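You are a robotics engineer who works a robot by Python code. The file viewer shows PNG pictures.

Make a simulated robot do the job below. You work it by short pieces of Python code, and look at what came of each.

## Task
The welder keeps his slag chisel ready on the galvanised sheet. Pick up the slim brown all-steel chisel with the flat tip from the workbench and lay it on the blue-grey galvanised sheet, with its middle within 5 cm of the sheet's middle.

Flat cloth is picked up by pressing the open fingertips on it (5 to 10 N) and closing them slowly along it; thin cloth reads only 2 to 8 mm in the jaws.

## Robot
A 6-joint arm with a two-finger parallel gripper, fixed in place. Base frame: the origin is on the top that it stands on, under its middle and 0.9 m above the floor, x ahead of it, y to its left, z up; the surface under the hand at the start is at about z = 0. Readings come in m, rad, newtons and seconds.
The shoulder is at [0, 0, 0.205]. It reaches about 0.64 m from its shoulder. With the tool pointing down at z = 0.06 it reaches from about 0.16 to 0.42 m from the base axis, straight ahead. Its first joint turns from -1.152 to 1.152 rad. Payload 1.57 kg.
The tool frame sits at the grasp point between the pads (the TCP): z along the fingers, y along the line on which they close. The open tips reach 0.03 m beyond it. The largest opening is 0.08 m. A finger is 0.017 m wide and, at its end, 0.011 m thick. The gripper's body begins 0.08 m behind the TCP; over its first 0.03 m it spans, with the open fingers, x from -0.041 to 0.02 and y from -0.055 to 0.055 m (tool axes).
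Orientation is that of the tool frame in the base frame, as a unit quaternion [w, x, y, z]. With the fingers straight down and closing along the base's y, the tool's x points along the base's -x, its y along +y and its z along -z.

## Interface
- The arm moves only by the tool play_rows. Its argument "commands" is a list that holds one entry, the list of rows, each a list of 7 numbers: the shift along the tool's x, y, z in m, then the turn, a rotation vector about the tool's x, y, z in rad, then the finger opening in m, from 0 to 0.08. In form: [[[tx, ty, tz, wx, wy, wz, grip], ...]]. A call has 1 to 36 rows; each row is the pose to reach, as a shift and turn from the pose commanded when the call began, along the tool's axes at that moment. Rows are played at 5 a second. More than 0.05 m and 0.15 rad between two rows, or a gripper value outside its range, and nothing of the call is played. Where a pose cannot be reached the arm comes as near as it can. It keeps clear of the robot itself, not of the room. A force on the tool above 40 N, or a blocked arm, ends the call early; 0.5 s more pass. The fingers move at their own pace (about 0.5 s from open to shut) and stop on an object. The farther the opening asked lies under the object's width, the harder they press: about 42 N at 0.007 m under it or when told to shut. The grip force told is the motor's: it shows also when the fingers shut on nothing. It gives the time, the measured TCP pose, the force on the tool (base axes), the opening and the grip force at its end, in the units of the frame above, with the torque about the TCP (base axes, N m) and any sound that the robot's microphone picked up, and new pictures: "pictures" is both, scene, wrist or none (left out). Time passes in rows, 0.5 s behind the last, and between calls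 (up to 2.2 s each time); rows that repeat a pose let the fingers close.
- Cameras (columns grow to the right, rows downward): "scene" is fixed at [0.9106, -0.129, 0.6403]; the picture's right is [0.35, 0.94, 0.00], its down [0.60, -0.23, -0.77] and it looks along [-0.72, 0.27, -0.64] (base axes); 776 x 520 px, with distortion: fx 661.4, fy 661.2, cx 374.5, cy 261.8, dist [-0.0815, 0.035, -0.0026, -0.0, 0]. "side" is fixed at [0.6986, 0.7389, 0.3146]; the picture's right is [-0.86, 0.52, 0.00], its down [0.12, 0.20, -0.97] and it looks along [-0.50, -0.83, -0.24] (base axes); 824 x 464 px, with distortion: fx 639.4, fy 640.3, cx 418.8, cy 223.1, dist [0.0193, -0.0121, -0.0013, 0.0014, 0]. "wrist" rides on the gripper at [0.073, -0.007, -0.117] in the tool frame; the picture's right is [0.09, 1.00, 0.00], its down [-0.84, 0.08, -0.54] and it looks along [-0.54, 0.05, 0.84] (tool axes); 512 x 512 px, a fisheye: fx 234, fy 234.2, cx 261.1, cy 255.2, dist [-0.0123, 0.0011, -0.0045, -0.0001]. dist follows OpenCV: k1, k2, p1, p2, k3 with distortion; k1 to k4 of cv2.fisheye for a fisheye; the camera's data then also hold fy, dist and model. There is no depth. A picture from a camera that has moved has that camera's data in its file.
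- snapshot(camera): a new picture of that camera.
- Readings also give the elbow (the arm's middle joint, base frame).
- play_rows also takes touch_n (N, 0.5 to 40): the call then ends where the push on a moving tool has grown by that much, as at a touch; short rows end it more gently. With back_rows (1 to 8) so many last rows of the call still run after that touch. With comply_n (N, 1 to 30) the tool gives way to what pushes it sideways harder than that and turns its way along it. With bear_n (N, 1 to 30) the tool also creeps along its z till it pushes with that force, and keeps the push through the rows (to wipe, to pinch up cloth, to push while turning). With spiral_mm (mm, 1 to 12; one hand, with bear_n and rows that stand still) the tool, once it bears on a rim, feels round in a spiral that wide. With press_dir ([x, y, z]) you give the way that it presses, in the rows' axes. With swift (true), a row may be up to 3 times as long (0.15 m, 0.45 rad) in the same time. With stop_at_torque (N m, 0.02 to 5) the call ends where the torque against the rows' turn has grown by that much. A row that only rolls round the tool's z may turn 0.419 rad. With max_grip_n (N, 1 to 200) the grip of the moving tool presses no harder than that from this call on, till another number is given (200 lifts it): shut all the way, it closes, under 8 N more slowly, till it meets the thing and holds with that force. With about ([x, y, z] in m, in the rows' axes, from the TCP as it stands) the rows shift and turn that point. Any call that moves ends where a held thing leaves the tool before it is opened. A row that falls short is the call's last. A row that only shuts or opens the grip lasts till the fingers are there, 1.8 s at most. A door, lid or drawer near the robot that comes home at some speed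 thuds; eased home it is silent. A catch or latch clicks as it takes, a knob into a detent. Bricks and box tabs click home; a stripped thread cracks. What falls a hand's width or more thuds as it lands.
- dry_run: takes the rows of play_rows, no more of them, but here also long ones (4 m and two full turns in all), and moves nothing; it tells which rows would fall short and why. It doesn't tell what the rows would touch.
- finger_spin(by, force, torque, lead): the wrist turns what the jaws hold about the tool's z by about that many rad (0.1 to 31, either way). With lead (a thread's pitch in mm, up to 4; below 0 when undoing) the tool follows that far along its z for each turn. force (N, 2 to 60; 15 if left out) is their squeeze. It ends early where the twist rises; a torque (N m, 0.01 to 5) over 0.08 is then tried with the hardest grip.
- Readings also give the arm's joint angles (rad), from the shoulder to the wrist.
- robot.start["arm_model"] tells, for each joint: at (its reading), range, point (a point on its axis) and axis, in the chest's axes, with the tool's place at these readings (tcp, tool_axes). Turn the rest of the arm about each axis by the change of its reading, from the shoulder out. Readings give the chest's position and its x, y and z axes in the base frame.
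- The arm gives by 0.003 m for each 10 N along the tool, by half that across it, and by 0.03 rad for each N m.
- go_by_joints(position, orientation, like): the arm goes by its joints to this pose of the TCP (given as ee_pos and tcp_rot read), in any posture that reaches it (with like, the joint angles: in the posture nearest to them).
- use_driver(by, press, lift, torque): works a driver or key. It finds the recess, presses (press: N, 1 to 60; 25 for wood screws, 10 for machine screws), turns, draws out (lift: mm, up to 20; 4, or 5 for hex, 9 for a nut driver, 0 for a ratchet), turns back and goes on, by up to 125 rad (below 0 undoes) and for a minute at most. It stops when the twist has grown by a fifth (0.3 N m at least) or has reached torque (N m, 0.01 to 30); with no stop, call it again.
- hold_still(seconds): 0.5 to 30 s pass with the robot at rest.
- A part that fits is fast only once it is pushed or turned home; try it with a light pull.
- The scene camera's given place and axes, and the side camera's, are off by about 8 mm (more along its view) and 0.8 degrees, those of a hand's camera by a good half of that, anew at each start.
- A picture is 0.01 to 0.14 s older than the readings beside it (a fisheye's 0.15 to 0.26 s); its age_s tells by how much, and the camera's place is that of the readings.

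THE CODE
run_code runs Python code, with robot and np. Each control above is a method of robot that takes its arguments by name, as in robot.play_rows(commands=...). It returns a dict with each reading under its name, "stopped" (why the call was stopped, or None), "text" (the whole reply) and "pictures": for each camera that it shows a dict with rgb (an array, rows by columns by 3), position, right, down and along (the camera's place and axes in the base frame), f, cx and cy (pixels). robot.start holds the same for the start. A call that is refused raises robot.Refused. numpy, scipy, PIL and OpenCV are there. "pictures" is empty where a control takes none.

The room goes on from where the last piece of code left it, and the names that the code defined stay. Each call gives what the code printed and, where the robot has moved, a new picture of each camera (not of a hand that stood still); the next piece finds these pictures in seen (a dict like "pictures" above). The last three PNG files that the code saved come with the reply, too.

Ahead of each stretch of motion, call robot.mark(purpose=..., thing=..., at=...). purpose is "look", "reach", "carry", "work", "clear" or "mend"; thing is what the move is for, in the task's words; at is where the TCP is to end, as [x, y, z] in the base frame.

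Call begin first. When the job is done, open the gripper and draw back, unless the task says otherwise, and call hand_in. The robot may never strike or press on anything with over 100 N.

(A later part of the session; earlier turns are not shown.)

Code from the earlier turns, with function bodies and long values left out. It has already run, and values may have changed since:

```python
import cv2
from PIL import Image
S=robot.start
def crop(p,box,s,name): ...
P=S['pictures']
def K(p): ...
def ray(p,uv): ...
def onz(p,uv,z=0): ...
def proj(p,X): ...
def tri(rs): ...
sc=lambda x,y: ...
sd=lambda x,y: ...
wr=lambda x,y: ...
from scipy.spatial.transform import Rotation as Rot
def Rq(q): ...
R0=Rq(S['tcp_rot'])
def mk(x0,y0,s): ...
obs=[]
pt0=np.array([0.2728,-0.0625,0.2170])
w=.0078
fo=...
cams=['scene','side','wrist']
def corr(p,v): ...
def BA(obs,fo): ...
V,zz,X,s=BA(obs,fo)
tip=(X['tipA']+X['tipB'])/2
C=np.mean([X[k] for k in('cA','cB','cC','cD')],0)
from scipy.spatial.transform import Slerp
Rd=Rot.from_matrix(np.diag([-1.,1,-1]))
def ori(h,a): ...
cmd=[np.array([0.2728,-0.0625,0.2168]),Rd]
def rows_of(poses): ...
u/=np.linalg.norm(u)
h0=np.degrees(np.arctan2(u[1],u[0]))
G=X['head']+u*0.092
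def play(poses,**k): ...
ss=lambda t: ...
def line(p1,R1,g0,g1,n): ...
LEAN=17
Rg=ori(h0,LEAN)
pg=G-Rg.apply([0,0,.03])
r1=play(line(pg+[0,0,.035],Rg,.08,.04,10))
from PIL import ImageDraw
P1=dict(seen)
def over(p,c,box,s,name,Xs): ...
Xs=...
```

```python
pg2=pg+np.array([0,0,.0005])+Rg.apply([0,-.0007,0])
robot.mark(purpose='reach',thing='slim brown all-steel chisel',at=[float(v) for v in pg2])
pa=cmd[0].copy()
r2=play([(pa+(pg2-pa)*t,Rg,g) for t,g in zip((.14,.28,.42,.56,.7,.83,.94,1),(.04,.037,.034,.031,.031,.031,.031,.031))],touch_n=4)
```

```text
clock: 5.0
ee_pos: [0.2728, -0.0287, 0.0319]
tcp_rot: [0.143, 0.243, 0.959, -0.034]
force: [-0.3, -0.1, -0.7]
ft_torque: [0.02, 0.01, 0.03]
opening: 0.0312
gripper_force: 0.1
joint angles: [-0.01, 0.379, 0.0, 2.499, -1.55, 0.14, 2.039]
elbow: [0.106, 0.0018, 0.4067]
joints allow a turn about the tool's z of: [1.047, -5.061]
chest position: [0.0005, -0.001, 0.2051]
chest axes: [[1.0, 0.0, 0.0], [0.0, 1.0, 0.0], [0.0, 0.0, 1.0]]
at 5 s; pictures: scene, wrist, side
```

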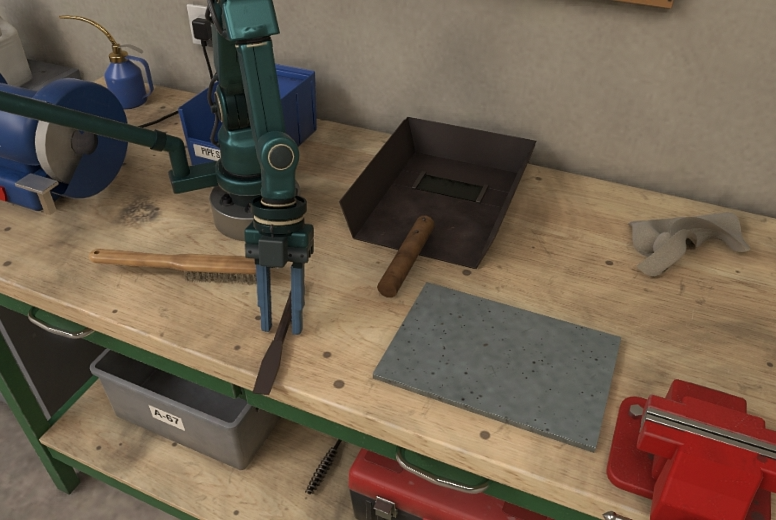

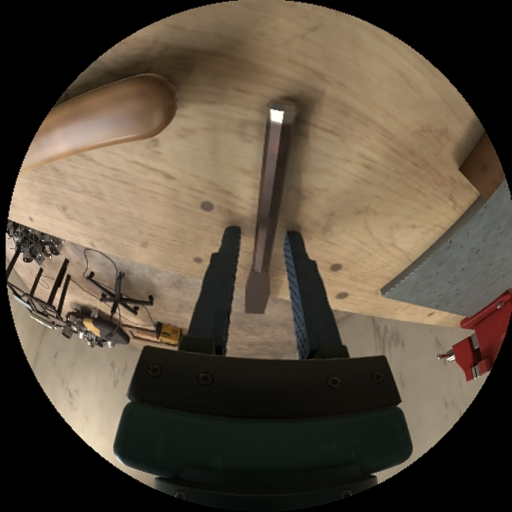

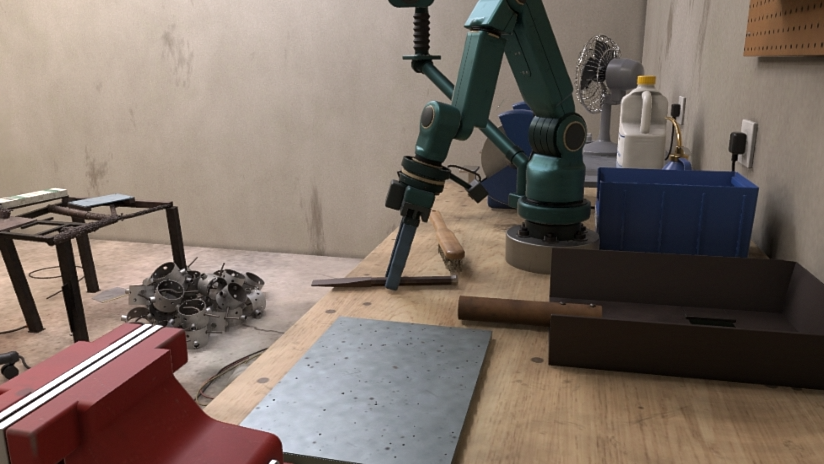

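```python
crop(seen['side'],(350,250,440,310),10,'a.png')
r3=play([(pg2,Rg,g) for g in(.022,.014,.006,0)])
```

```text
clock: 6.0
ee_pos: [0.2728, -0.0286, 0.0319]
tcp_rot: [0.143, 0.243, 0.959, -0.034]
force: [-0.9, 0.0, -0.5]
mean force: [0.11, 0.23, -0.13]
ft_torque: [-0.07, -0.02, -0.01]
opening: 0.0132
gripper_force: 42.2
joint angles: [-0.01, 0.38, 0.0, 2.499, -1.552, 0.14, 2.04]
elbow: [0.106, 0.0018, 0.4067]
joints allow a turn about the tool's z of: [1.047, -5.061]
chest position: [0.0005, -0.001, 0.2051]
chest axes: [[1.0, 0.0, 0.0], [0.0, 1.0, 0.0], [0.0, 0.0, 1.0]]
at 6 s; pictures: scene, wrist, side, a.png
```

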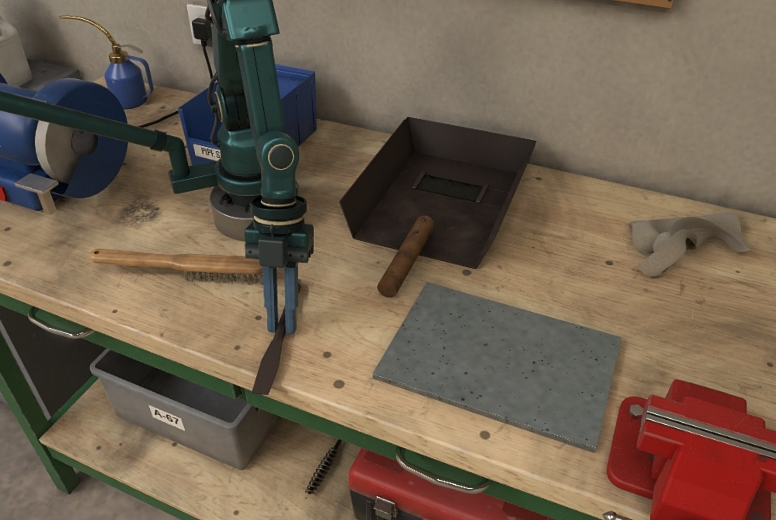

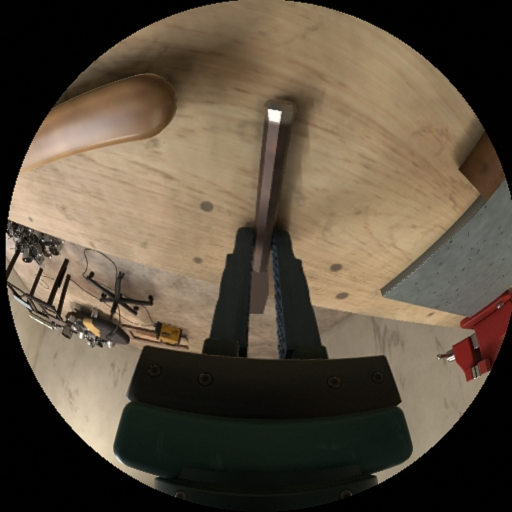

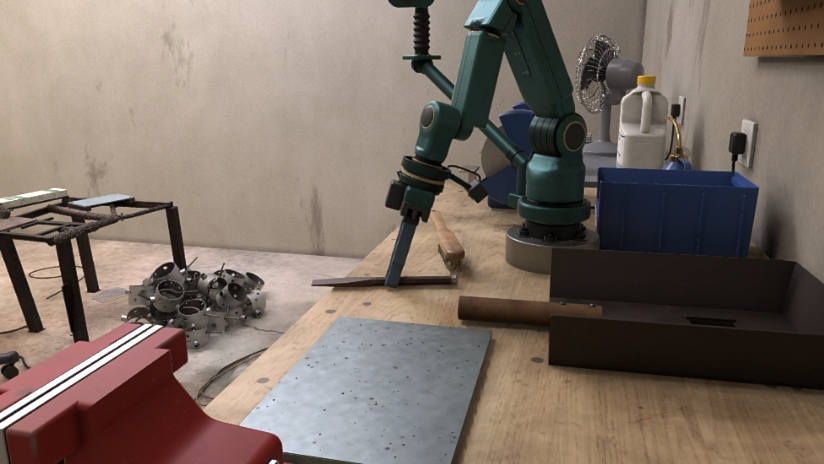

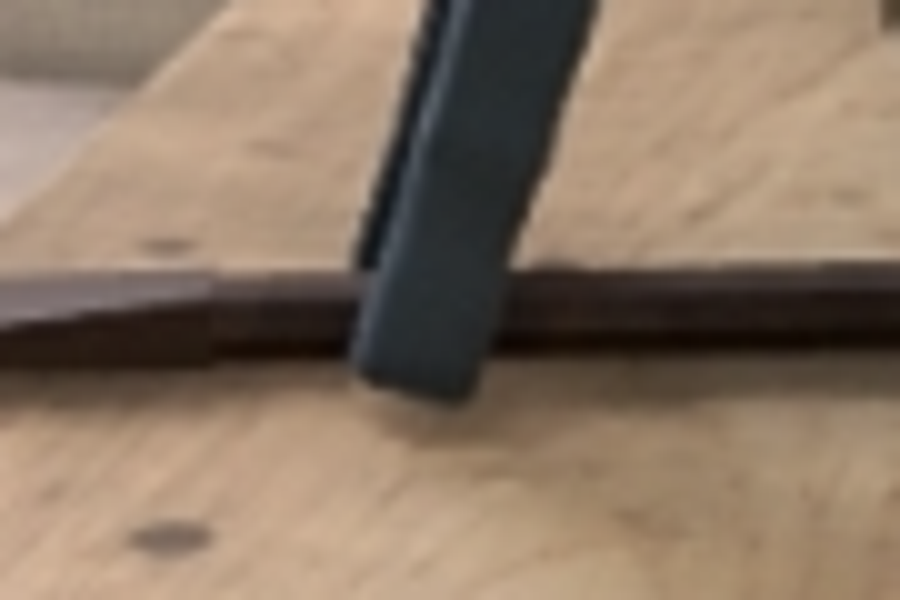

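```python
Pg=dict(seen)
h1=42;Rp=ori(h1,LEAN);u1=np.array([np.cos(np.radians(h1)),np.sin(np.radians(h1)),0])
Gp=C-u1*.008;pp=Gp-Rp.apply([0,0,.03]);pp[2]=pg2[2]+(zz[1]-zz[0])
B=[pg2,pg2+[0,0,.05],pg2+[0,0,.11],pp+[0,0,.085],pp+[0,0,.018]]
from math import comb
N=22;poses=[]
for i in range(1,N+1):
    t=.5*ss(i/N)+.5*i/N if i/N<.5 else ss(i/N)*.7+.3*i/N
    b=[comb(4,k)*t**k*(1-t)**(4-k) for k in range(5)]
    p=sum(c*q for c,q in zip(b,B));poses.append((p,ori(h0+(h1-h0)*(b[3]+b[4]),LEAN),0))
d=robot.dry_run(commands=[rows_of(poses+[(pp-[0,0,.003],Rp,0)])]);print(d['text'])
print(np.array([p for p,_,_ in poses]))
if 'every row is in reach' in d['text']:
    robot.mark(purpose='carry',thing='slim brown all-steel chisel',at=[float(v) for v in pp])
    r4=play(poses)
```

```text
every row is in reach
[[ 0.2731 -0.0279  0.0382]
 [ 0.2732 -0.0278  0.0445]
 [ 0.2735 -0.0272  0.052 ]
 [ 0.2744 -0.0259  0.0602]
 [ 0.276  -0.0232  0.0689]
 [ 0.2787 -0.0188  0.0779]
 [ 0.283  -0.0119  0.0866]
 [ 0.2889 -0.0022  0.0948]
 [ 0.2968  0.0107  0.102 ]
 [ 0.3066  0.0266  0.1079]
 [ 0.3181  0.0453  0.1121]
 [ 0.332   0.068   0.1145]
 [ 0.3469  0.0922  0.1147]
 [ 0.3619  0.1167  0.1125]
 [ 0.3762  0.1399  0.1083]
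 [ 0.3888  0.1605  0.1024]
 [ 0.3993  0.1775  0.0951]
 [ 0.4072  0.1903  0.0872]
 [ 0.4124  0.1989  0.0791]
 [ 0.4154  0.2038  0.0715]
 [ 0.4167  0.2059  0.0651]
 [ 0.417   0.2063  0.0604]]
clock: 10.0
ee_pos: [0.4065, 0.1896, 0.087]
tcp_rot: [0.14, -0.307, 0.94, 0.046]
force: [0.0, 0.0, -0.2]
ft_torque: [0.03, 0.01, 0.01]
opening: 0.0001
gripper_force: 32.5
joint angles: [-0.51, 0.909, 0.0, 0.948, 0.045, 0.991, -0.141]
elbow: [0.1663, 0.0928, 0.326]
joints allow a turn about the tool's z of: [3.142, -2.793]
chest position: [0.0005, -0.001, 0.2051]
chest axes: [[1.0, 0.0, 0.0], [0.0, 1.0, 0.0], [0.0, 0.0, 1.0]]
stopped in row 18: the held thing left the tool; the commanded pose is now the measured one
at 10 s; pictures: scene, wrist, side
```

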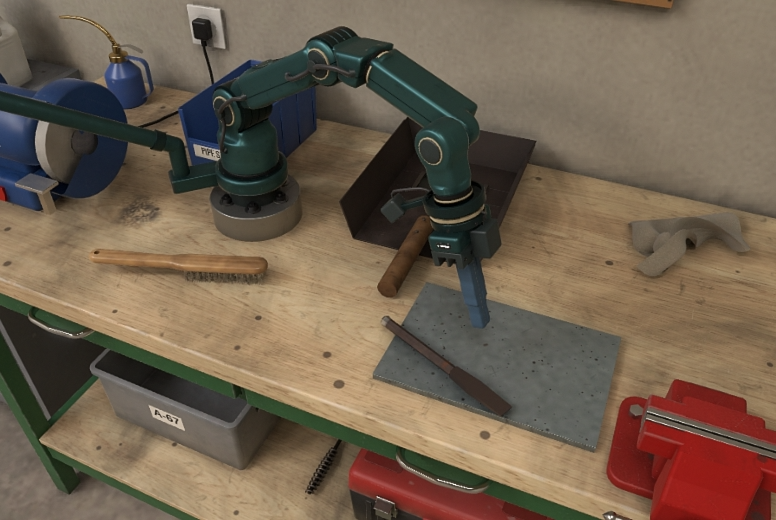

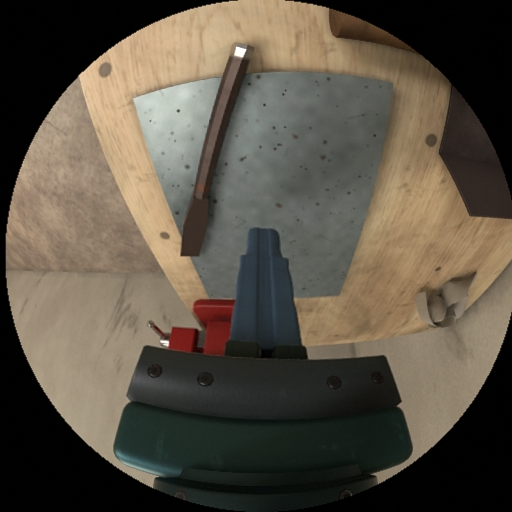

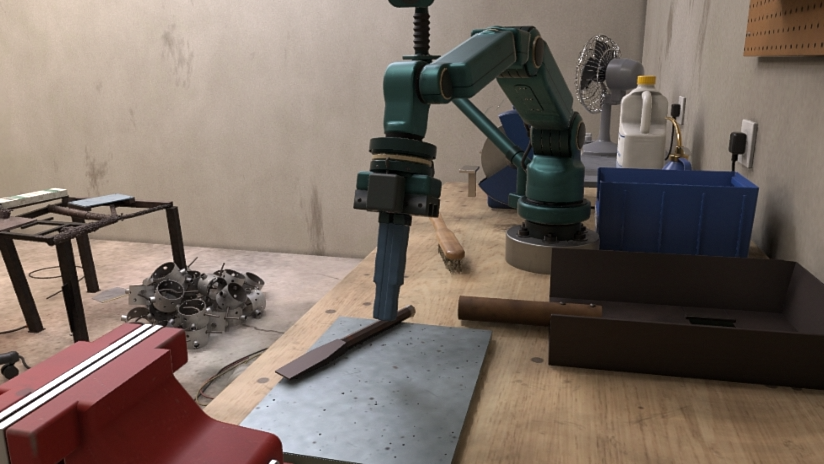

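```python
cmd[0]=np.array(r4['ee_pos']);cmd[1]=Rq(r4['tcp_rot'])
P2={c:robot.snapshot(camera=c)['pictures'][c] for c in cams}
crop(P2['scene'],(365,295,525,430),7,'a.png')
crop(P2['side'],(265,290,435,395),7,'b.png')
crop(P2['wrist'],(120,30,300,270),5,'c.png')
```

```text
at 10 s; pictures: a.png, b.png, c.png
```

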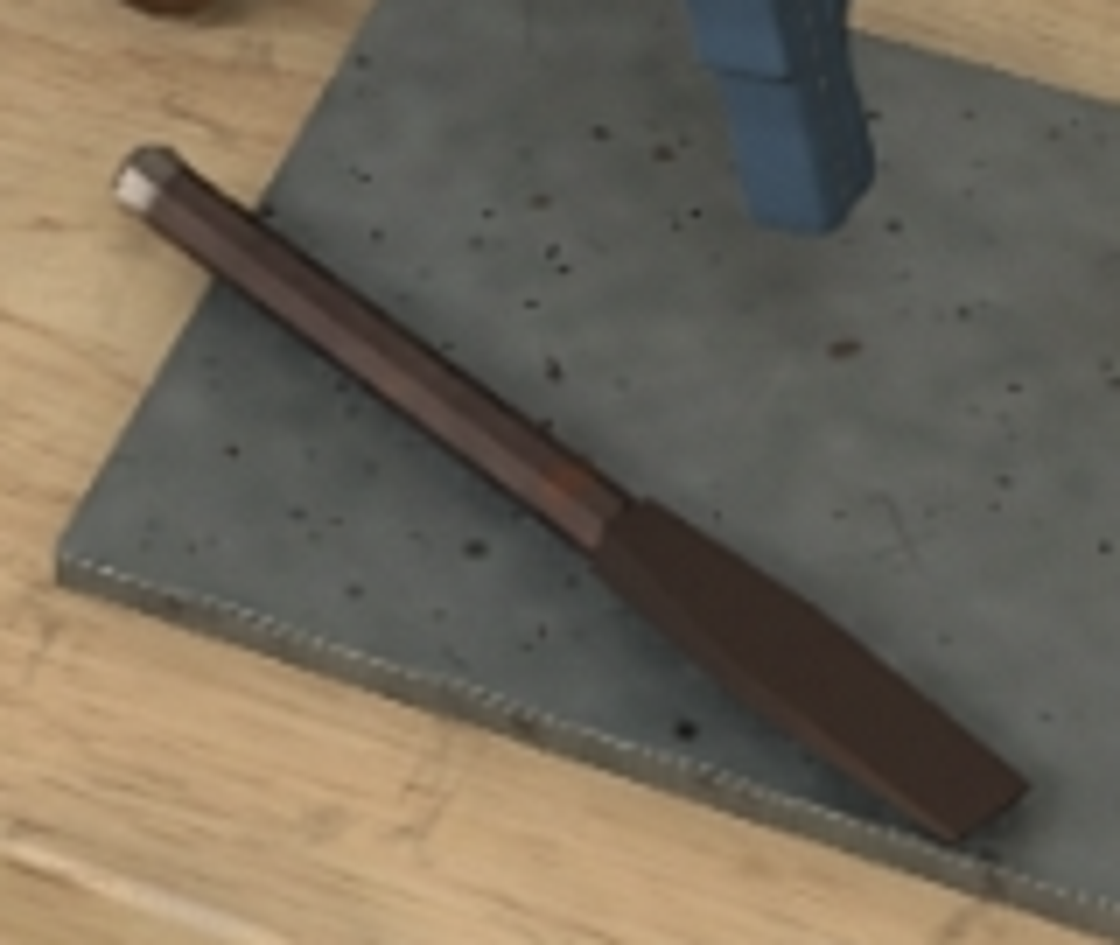

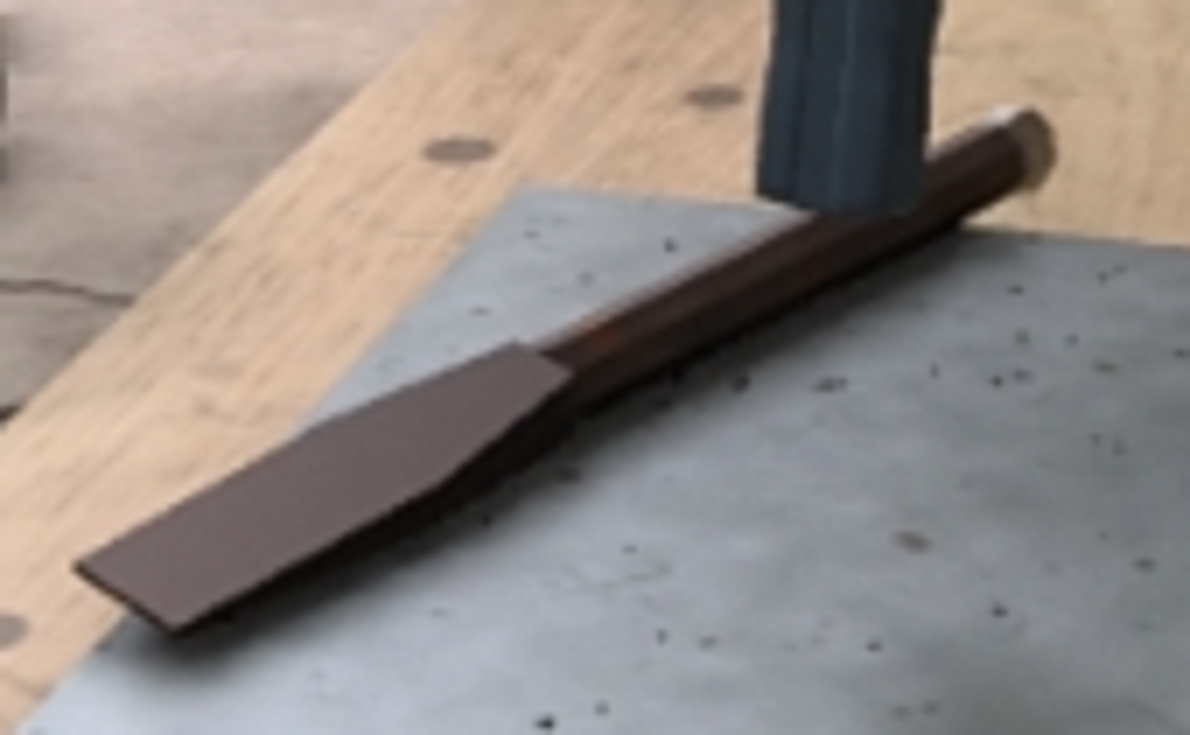

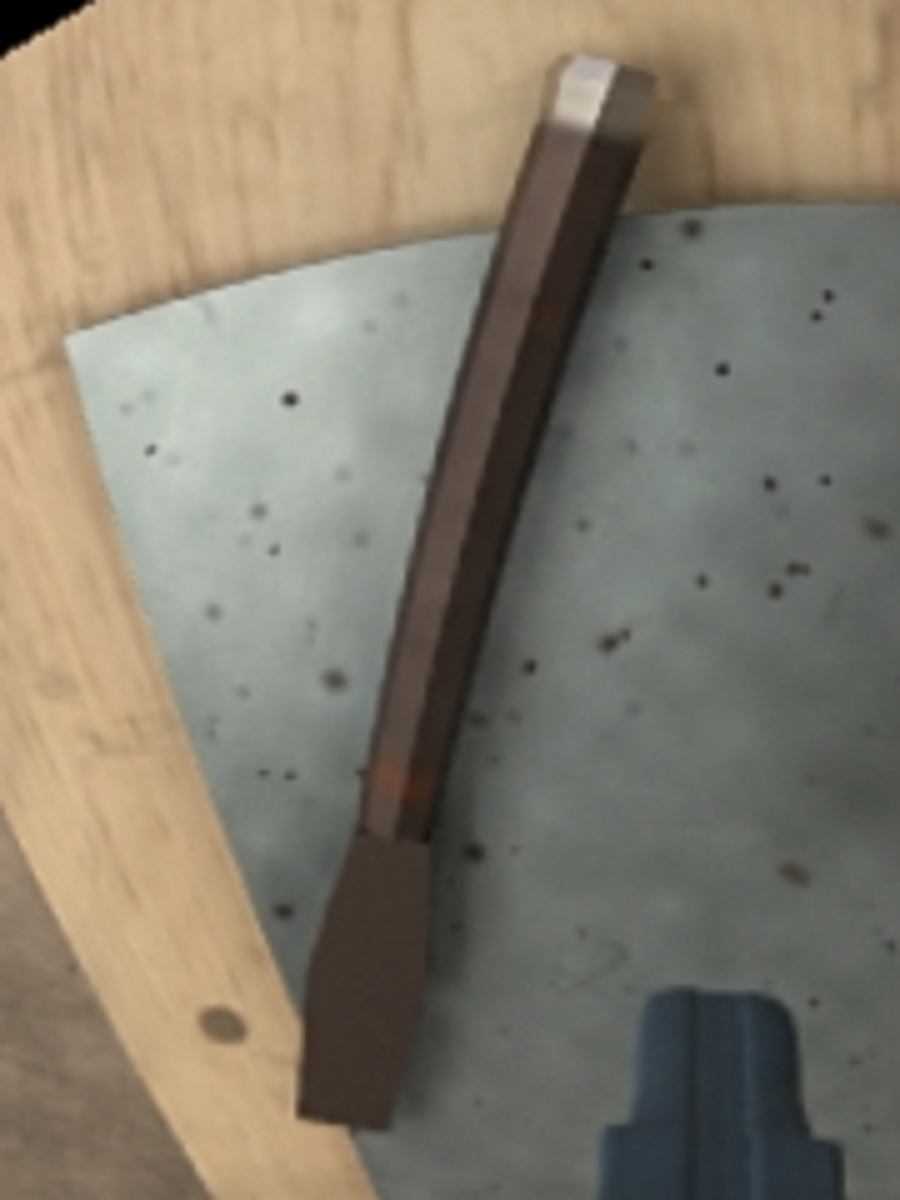

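```python
sc4=mk(365,295,7);sd4=mk(265,290,7);wr4=mk(120,30,5)
new={'head2':(sc4(148,180),sd4(1022,148),wr4(600,100)),
'nA2':(sc4(622,518),sd4(517,342),wr4(364,832)),
'nB2':(sc4(650,497),sd4(573,373),wr4(426,843)),
'tA2':(sc4(962,836),sd4(76,564),wr4(297,1114)),
'tB2':(sc4(1030,786),sd4(175,628),wr4(390,1129)),
'cB':(sc4(58,553),sd4(518,186),wr4(65,338)),
's1':(sc4(844,349),sd4(912,541),wr4(793,873)),
's3':(sc4(475,548),None,wr4(334,680)),
's5':(sc4(686,730),None,wr4(284,911)),
'k5':(None,None,wr4(223,1024))}
obs2=list(obs)
for n,t in new.items():
    for c,u_ in zip(cams,t):
        if u_: obs2.append((n,c,P2[c],u_))
wr5=mk(180,75,5)
for n,u_ in {'k1':(167,523),'k2':(115,785),'k3':(740,821),'k4':(778,973),'tipA':(326,1057),'tipB':(413,1061),'head':(480,125)}.items(): obs2.append((n,'wrist',P1['wrist'],wr5(*u_)))
V2,zz2,X2,s=BA(obs2,fo)
print(V2,zz2,s.cost)
for n in X2: print(n,X2[n])
tip2=(X2['tA2']+X2['tB2'])/2;nk=(X2['nA2']+X2['nB2'])/2;hd=X2['head2']
C2=np.mean([X2[k] for k in('cA','cB','cC','cD')],0)
print('len',np.linalg.norm(tip2-hd),'neck',np.linalg.norm(nk-hd),'tipw',np.linalg.norm(X2['tA2']-X2['tB2']),'mid',(tip2+hd)/2,'C',C2,np.linalg.norm(((tip2+hd)/2-C2)[:2]),np.degrees(np.arctan2(*(tip2-hd)[1::-1])))
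qw=corr(P2['wrist'],V2['wrist']);za=zz2[1]+.007
u2=tip2-hd;u2[2]=0;u2/=np.linalg.norm(u2);n2=np.array([-u2[1],u2[0],0])
for a in[(538,125),(642,152),(430,490),(520,510),(370,770),(440,785),(308,975),(426,985),(605,60),(548,70),(657,80)]:
    Y=onz(qw,wr4(*a),za)-hd;print(a,round(Y@u2,4),round(Y@n2,4))
# rectified views
def rect(p,c,o,u_,z,name):
    q=corr(p,V2[c]);n_=np.array([-u_[1],u_[0],0]);a,b=np.meshgrid(np.arange(-.02,.22,.0002),np.arange(.03,-.03,-.0002))
    Y=o+a[...,None]*u_+b[...,None]*n_;Y[...,2]=z;m=proj(q,Y.reshape(-1,3)).reshape(*a.shape,2).astype('f4')
    return cv2.remap(p['rgb'],m[...,0],m[...,1],cv2.INTER_CUBIC)
Image.fromarray(np.vstack([rect(P2[c],c,hd,u2,za,'') for c in('wrist','scene')])).save('a.png')
crop(Pg['side'],(300,255,470,305),8,'b.png')
crop(Pg['wrist'],(220,190,320,330),8,'c.png')
```

```text
{'scene': array([-0.001 , -0.0046, -0.0031, -0.0071, -0.0049,  0.0157]), 'side': array([-0.0128,  0.0029,  0.0065, -0.0077,  0.012 ,  0.0068]), 'wrist': array([ 0.0009, -0.003 , -0.0008,  0.0184, -0.0143,  0.0079])} [-0.0021  0.0067] 1986.6499478588312
cA [0.27   0.1845 0.0065]
cB [0.4029 0.0533 0.007 ]
cC [0.598  0.2471 0.0067]
cD [0.4667 0.3783 0.0066]
head [0.203  0.0118 0.0073]
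head2 [0.3307 0.1027 0.0159]
k1 [ 0.2425 -0.0575 -0.002 ]
k2 [ 0.287  -0.0971 -0.0021]
k3 [ 0.3421  0.0098 -0.0022]
k4 [ 0.3941  0.0082 -0.0023]
k5 [ 0.5297  0.1434 -0.002 ]
k6 [ 0.2633  0.2537 -0.0022]
nA2 [0.4439 0.1425 0.0224]
nB2 [0.4399 0.1519 0.0204]
neck [ 0.306  -0.0457  0.0097]
s1 [0.4114 0.2065 0.0073]
s2 [0.4608 0.2472 0.0067]
s3 [0.4354 0.1358 0.005 ]
s4 [0.487  0.3244 0.0068]
s5 [0.4803 0.1392 0.0073]
tA2 [0.5232 0.1665 0.0172]
tB2 [0.5161 0.1852 0.0139]
tipA [ 0.3746 -0.0957  0.0054]
tipB [ 0.3845 -0.078   0.0048]
len 0.20263317539966427 neck 0.11989405800666363 tipw 0.020238739943641414 mid [0.4252 0.1392 0.0157] C [0.4344 0.2158 0.0067] 0.07710144469368586 21.16548189074549
(538, 125) 0.0066 -0.006
(642, 152) 0.0068 0.0079
(430, 490) 0.0626 -0.0058
(520, 510) 0.0622 0.0076
(370, 770) 0.1134 -0.0056
(440, 785) 0.1129 0.0066
(308, 975) 0.1635 -0.011
(426, 985) 0.1583 0.0123
(605, 60) -0.0047 -0.0008
(548, 70) -0.0014 -0.0072
(657, 80) -0.0037 0.0063
at 10 s; pictures: a.png, b.png, c.png
```

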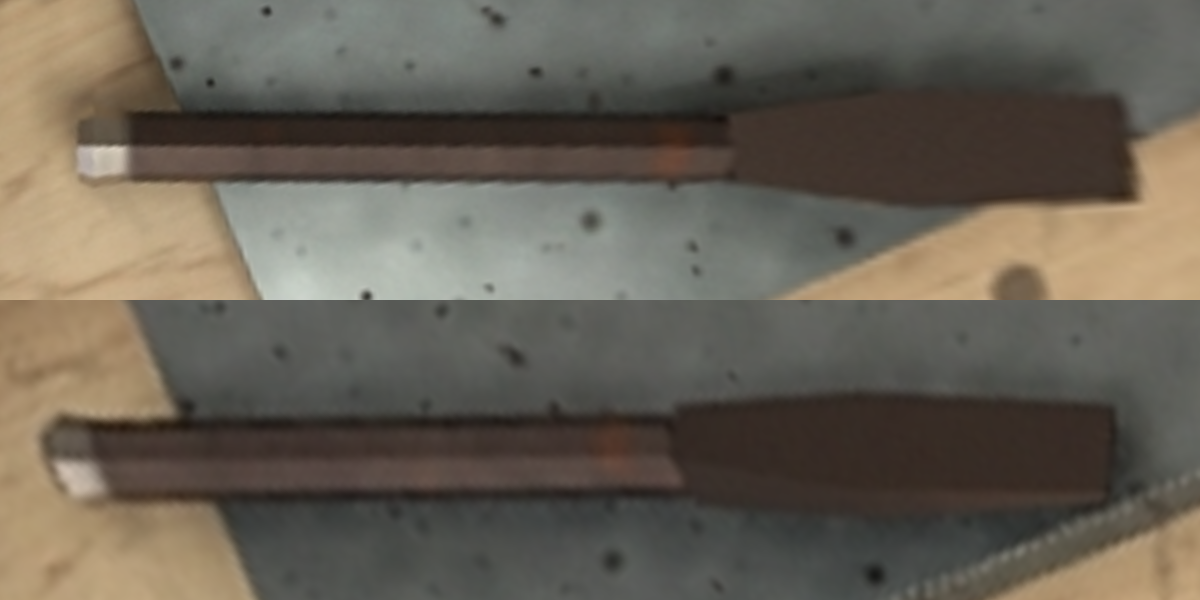

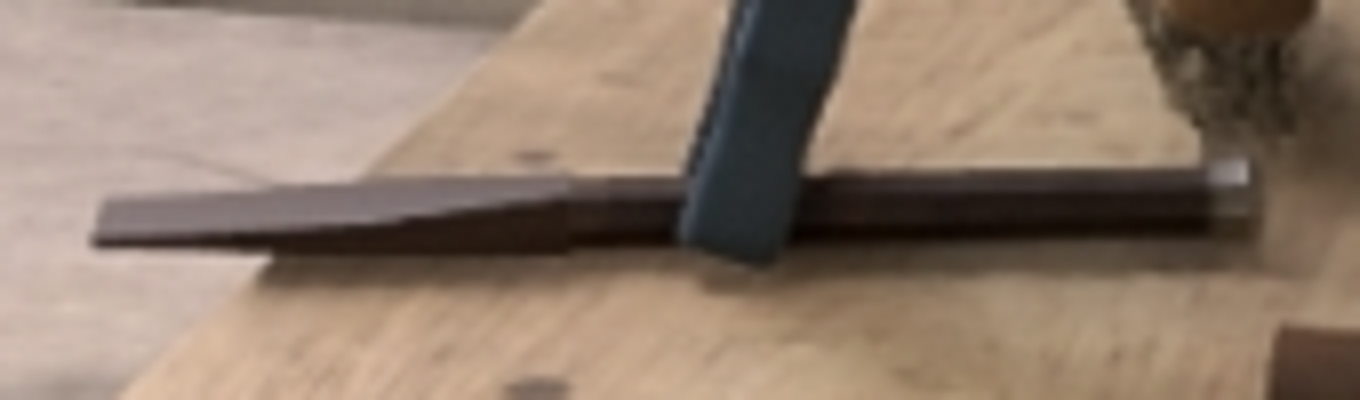

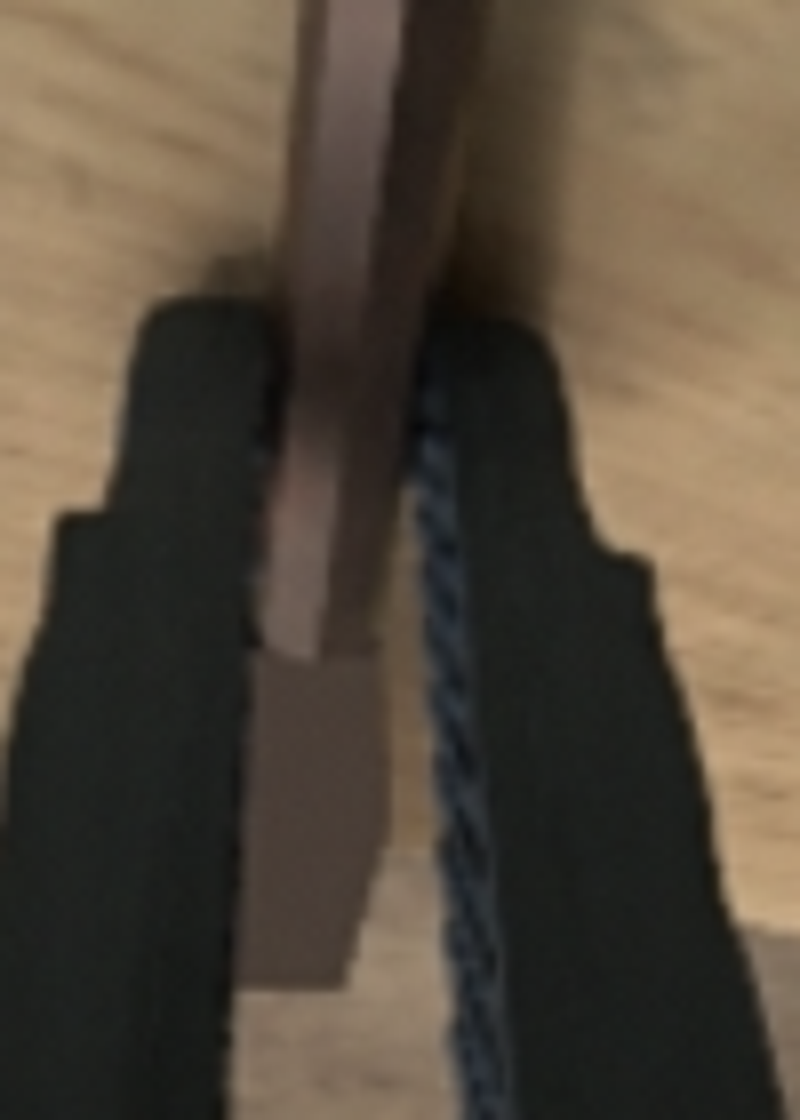

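```python
obs3=[o for o in obs2 if not(o[0]=='s3' and any(o[2] is P2[c] for c in cams))]
V2,zz2,X2,s=BA(obs3,fo);print(V2,zz2,s.cost)
tip2=(X2['tA2']+X2['tB2'])/2;nk=(X2['nA2']+X2['nB2'])/2;hd=X2['head2']
C2=np.mean([X2[k] for k in('cA','cB','cC','cD')],0)
u2=tip2-hd;u2[2]=0;u2/=np.linalg.norm(u2);h2=np.degrees(np.arctan2(u2[1],u2[0]))
print(hd,nk,tip2,'mid',(tip2+hd)/2,'C',C2,np.linalg.norm(((tip2+hd)/2-C2)[:2]),h2)
G2=hd+u2*.102;ur=np.r_[C2[:2]/np.linalg.norm(C2[:2]),0]
for a in(9,10,11,12,13):
    G2[2]=zz2[1]+.008*np.sin(np.radians(a))
    Ra=ori(h2,a);pa=G2-Ra.apply([0,0,.03])
    print(a,'grasp',robot.dry_run(commands=[rows_of([(pa+[0,0,.03],Ra,.03),(pa,Ra,.03)])])['text'][:90])
    for sh in(.01,.015,.02,.025,.03):
        Rb=ori(30,a);Gb=C2-ur*sh;Gb[2]=G2[2];pb=Gb-Rb.apply([0,0,.03])
        wr_=pb-Rb.apply([0,0,.214])-[0,0,.205]
        print('   ',sh,round(float(np.sqrt(wr_@wr_-.0404**2)),4),robot.dry_run(commands=[rows_of([(pb+[0,0,.015],Rb,.03),(pb,Rb,.03)])])['text'][:90])
```

```text
{'scene': array([-0.006 , -0.0002, -0.0079, -0.0001,  0.0021,  0.0109]), 'side': array([-0.0099,  0.0007, -0.0012, -0.0092,  0.0099,  0.0036]), 'wrist': array([ 0.0002, -0.005 , -0.0047,  0.0087, -0.0057,  0.0046])} [-0.0019  0.0078] 47.20187578689559
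[0.3292 0.1016 0.0159] [0.4414 0.1476 0.0211] [0.5201 0.1774 0.0154] mid [0.4246 0.1395 0.0157] C [0.434  0.2187 0.0077] 0.07974206078764101 21.643150312100428
9 grasp every row is in reach
    0.01 0.4384 would fall short: row 1, 2 (row 1: the arm is stretched; short by 0.015 m and 0.07 rad; no
    0.015 0.4334 would fall short: row 1, 2 (row 1: the arm is stretched; short by 0.013 m and 0.052 rad; n
    0.02 0.4284 would fall short: row 1, 2 (row 1: the arm is stretched; short by 0.007 m and 0.035 rad; n
    0.025 0.4234 would fall short: row 1 (row 1: the arm is stretched; short by 0.003 m and 0.017 rad; anot
    0.03 0.4184 every row is in reach
10 grasp every row is in reach
    0.01 0.4341 would fall short: row 1, 2 (row 1: the arm is stretched; short by 0.015 m and 0.052 rad; n
    0.015 0.4291 would fall short: row 1, 2 (row 1: the arm is stretched; short by 0.008 m and 0.035 rad; n
    0.02 0.4241 every row is in reach
    0.025 0.4191 every row is in reach
    0.03 0.4141 every row is in reach
11 grasp every row is in reach
    0.01 0.4299 would fall short: row 1, 2 (row 1: the arm is stretched; short by 0.008 m and 0.035 rad; n
    0.015 0.4249 would fall short: row 1 (row 1: the arm is stretched; short by 0.005 m and 0.017 rad; no c
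    0.02 0.4199 every row is in reach
    0.025 0.4149 every row is in reach
    0.03 0.4099 every row is in reach
12 grasp every row is in reach
    0.01 0.4256 would fall short: row 1, 2 (row 1: the arm is stretched; short by 0.005 m and 0.017 rad; n
    0.015 0.4206 every row is in reach
    0.02 0.4156 every row is in reach
    0.025 0.4106 every row is in reach
    0.03 0.4057 every row is in reach
13 grasp every row is in reach
    0.01 0.4214 every row is in reach
    0.015 0.4164 every row is in reach
    0.02 0.4114 every row is in reach
    0.025 0.4064 every row is in reach
    0.03 0.4014 every row is in reach
at 10 s; pictures: scene, wrist, side
```

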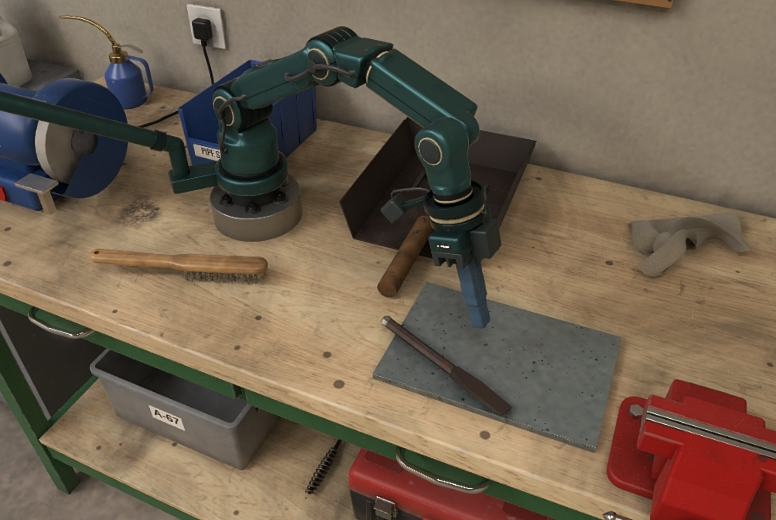

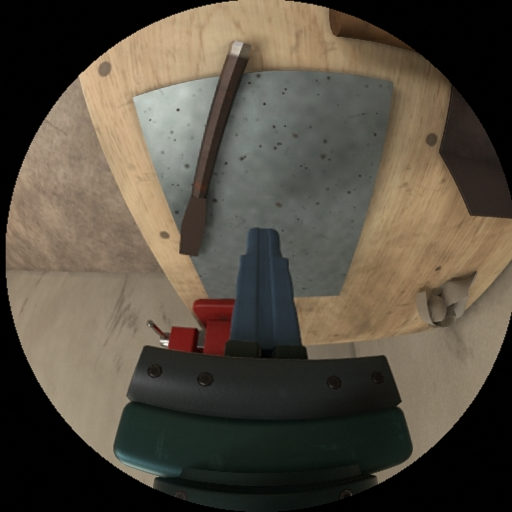

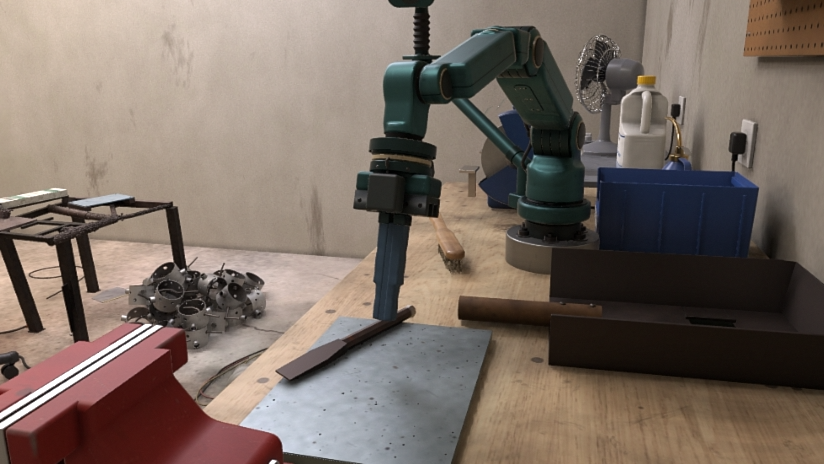

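```python
L2=11;G2[2]=zz2[1]+.008*np.sin(np.radians(L2))
Ra=ori(h2,L2);pa=G2-Ra.apply([0,0,.03])
robot.mark(purpose='mend',thing='slim brown all-steel chisel',at=[float(v) for v in pa])
ps=line(pa+[0,0,.02],Ra,0,.034,8);z0=cmd[0][2]
ps=[(np.r_[p[:2],z0+(pa[2]+.02-z0)*ss((i+1)/8)**1.6],R,g) for i,(p,R,g) in enumerate(ps)]
ps=[(p,R,min(.034,.013+.007*i)) for i,(p,R,g) in enumerate(ps)]
r5=play(ps);print(cmd[0])
```

```text
clock: 12.3
ee_pos: [0.4172, 0.1368, 0.0597]
tcp_rot: [0.092, -0.187, 0.978, 0.018]
force: [0.7, 0.0, -0.3]
ft_torque: [0.01, 0.03, 0.01]
opening: 0.0339
gripper_force: 0.1
joint angles: [-0.41, 1.023, 0.0, 0.845, -0.003, 1.086, 0.033]
elbow: [0.1884, 0.0802, 0.3026]
joints allow a turn about the tool's z of: [2.967, -2.967]
chest position: [0.0005, -0.001, 0.2051]
chest axes: [[1.0, 0.0, 0.0], [0.0, 1.0, 0.0], [0.0, 0.0, 1.0]]
[0.4187 0.1372 0.0587]
at 12 s; pictures: scene, wrist, side
```

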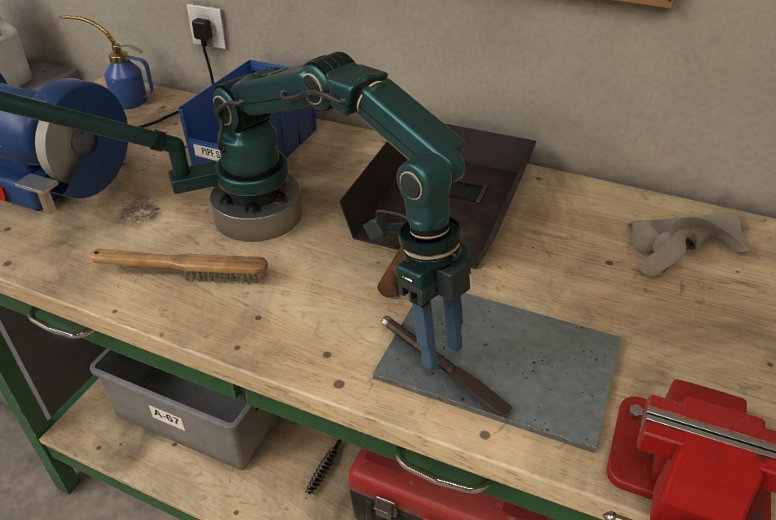

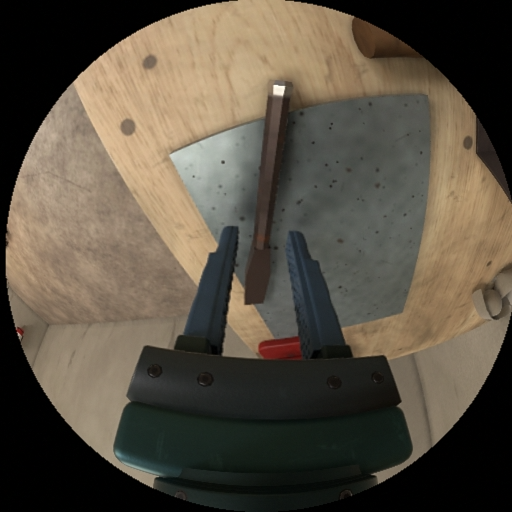

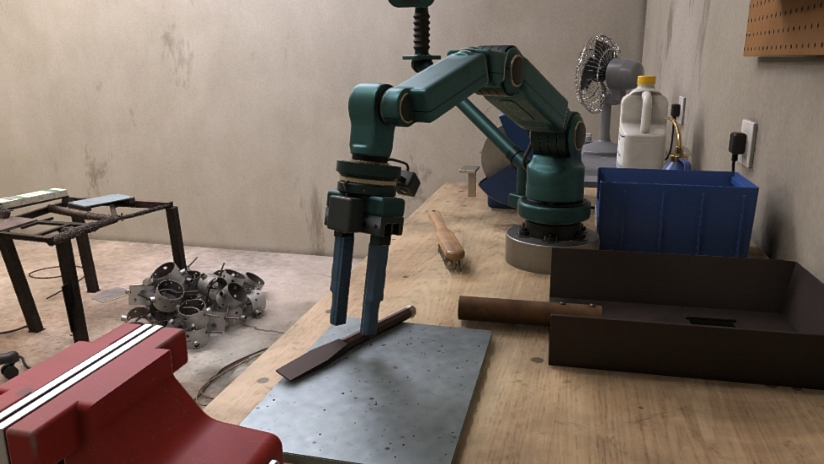

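```python
p_=cmd[0].copy();lat=Ra.apply([0,.0006,0])
r6=play([(p_+lat*min(1,d/.01)-[0,0,d],Ra,.034) for d in(.0045,.009,.013,.016,.0175,.019,.02,.021,.022,.023,.024,.025,.026)],touch_n=2.5)
crop(robot.snapshot(camera='side')['pictures']['side'],(300,290,420,380),9,'a.png')
crop(robot.snapshot(camera='scene')['pictures']['scene'],(390,310,500,400),9,'b.png')
```

```text
clock: 14.4
ee_pos: [0.4175, 0.1382, 0.0412]
tcp_rot: [0.093, -0.188, 0.977, 0.019]
force: [-0.1, 0.0, 0.1]
ft_torque: [0.0, 0.03, 0.0]
opening: 0.0339
gripper_force: 0.1
joint angles: [-0.414, 1.049, 0.0, 0.883, -0.005, 1.019, 0.037]
elbow: [0.193, 0.0816, 0.2976]
joints allow a turn about the tool's z of: [2.967, -2.967]
chest position: [0.0005, -0.001, 0.2051]
chest axes: [[1.0, 0.0, 0.0], [0.0, 1.0, 0.0], [0.0, 0.0, 1.0]]
stopped in row 8: the force on the tool changed by as much as was asked; the commanded pose now lies on the row's line, as far along as the tool got
at 14 s; pictures: scene, wrist, side, a.png, b.png
```

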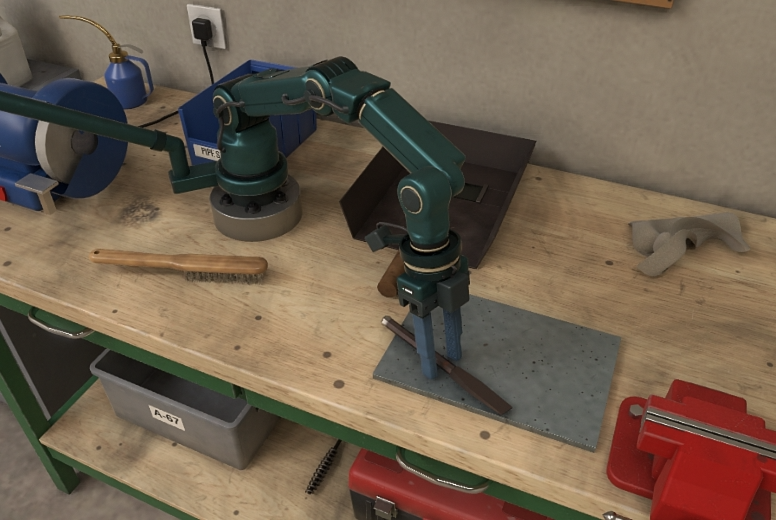

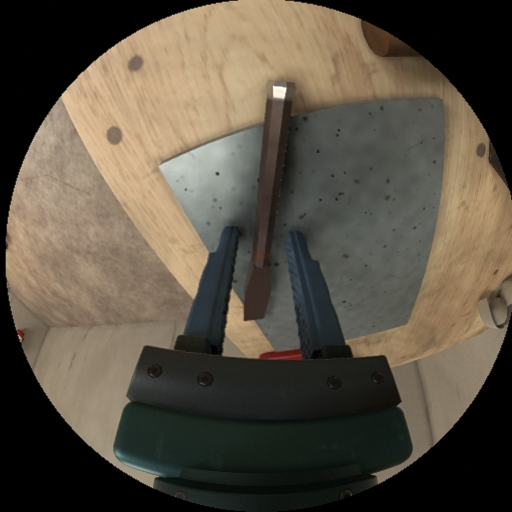

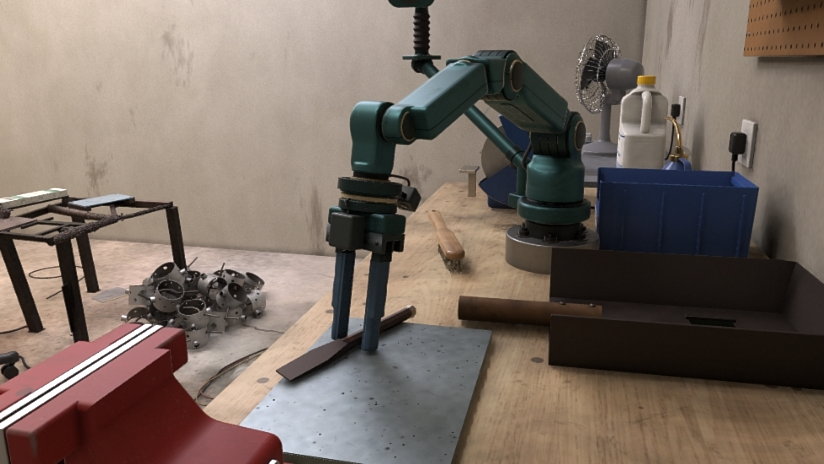

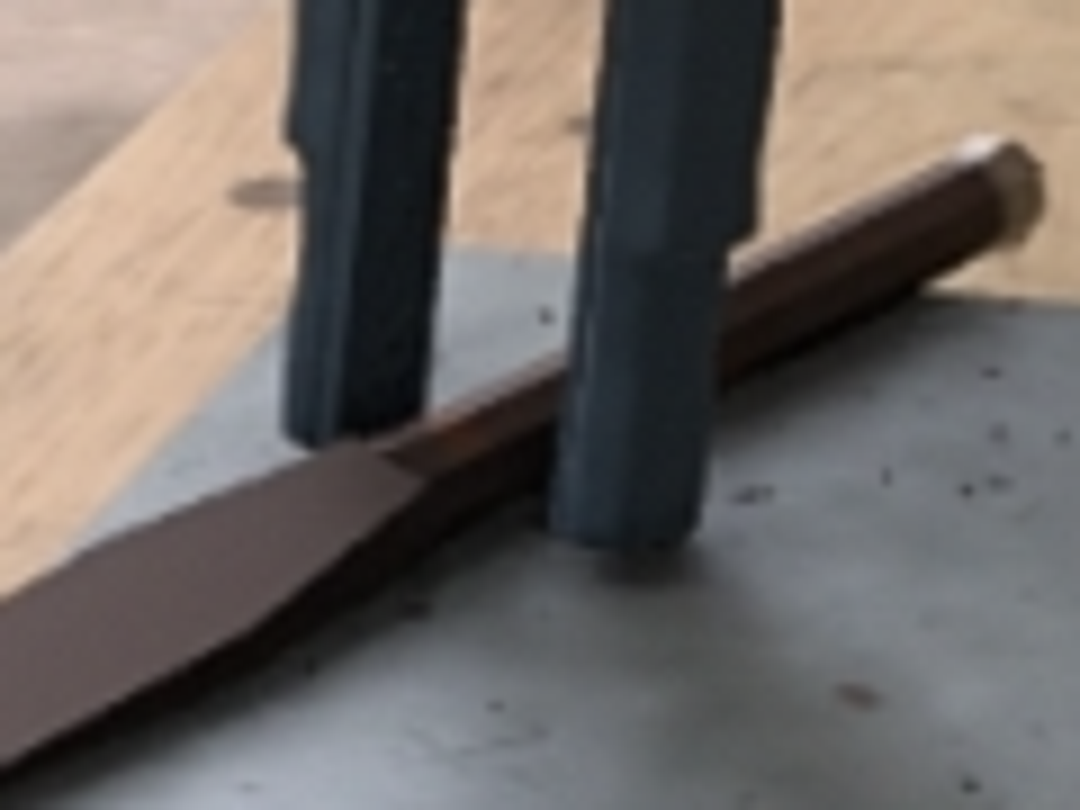

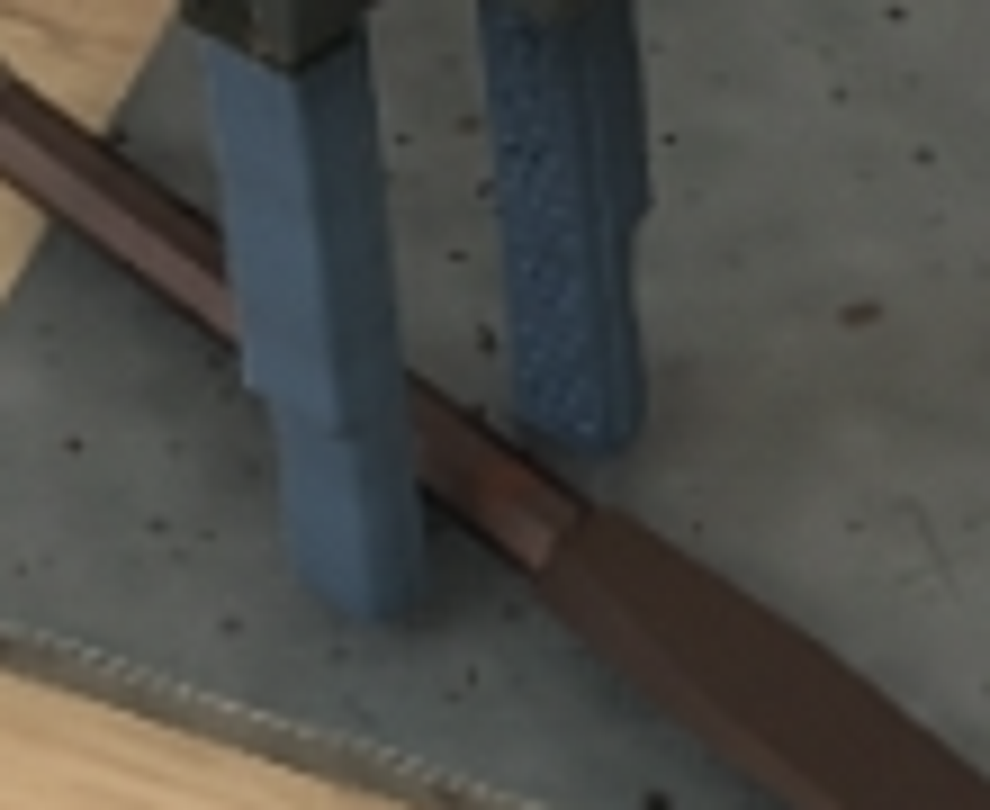

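```python
AM=S['arm_model']
def fk(q):
    p=np.array(AM['tcp']);R=Rot.from_matrix(np.array(AM['tool_axes']).T)
    for i in range(6,-1,-1):
        r=Rot.from_rotvec(np.array(AM['axis'][i])*(q[i]-AM['at'][i]));o=np.array(AM['point'][i]);p=o+r.apply(p-o);R=r*R
    return p+[0,0,.205]
for r in(r1,r2,r3,r4,r5,r6): print(fk(r['joint angles']),r['ee_pos'])
cmd[0]=p_+lat-[0,0,.0185];cmd[1]=Ra
pc=cmd[0]-[0,0,.0004]
r7=play([(pc,Ra,g) for g in(.025,.017,.009,0)])
Ph={c:robot.snapshot(camera=c)['pictures'][c] for c in cams}
crop(Ph['side'],(270,290,430,390),7,'a.png')
crop(Ph['scene'],(370,300,520,420),7,'b.png')
```

```text
[ 0.2734 -0.0264  0.0661] [0.2731, -0.0256, 0.0666]
[ 0.2725 -0.028   0.0324] [0.2728, -0.0287, 0.0319]
[ 0.2724 -0.028   0.0322] [0.2728, -0.0286, 0.0319]
[0.4057 0.1899 0.0874] [0.4065, 0.1896, 0.087]
[0.4175 0.1367 0.0588] [0.4172, 0.1368, 0.0597]
[0.4176 0.1383 0.0414] [0.4175, 0.1382, 0.0412]
clock: 15.8
ee_pos: [0.4179, 0.1385, 0.0412]
tcp_rot: [0.092, -0.187, 0.978, 0.017]
force: [-0.5, 0.8, -0.2]
mean force: [-0.2, -0.09, 0.29]
ft_torque: [-0.02, -0.02, 0.02]
opening: 0.0129
gripper_force: 42.1
joint angles: [-0.415, 1.052, 0.0, 0.878, -0.007, 1.023, 0.038]
elbow: [0.1891, 0.0816, 0.2952]
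joints allow a turn about the tool's z of: [2.967, -2.967]
chest position: [0.0005, -0.001, 0.2051]
chest axes: [[1.0, 0.0, 0.0], [0.0, 1.0, 0.0], [0.0, 0.0, 1.0]]
at 16 s; pictures: scene, wrist, side, a.png, b.png
```

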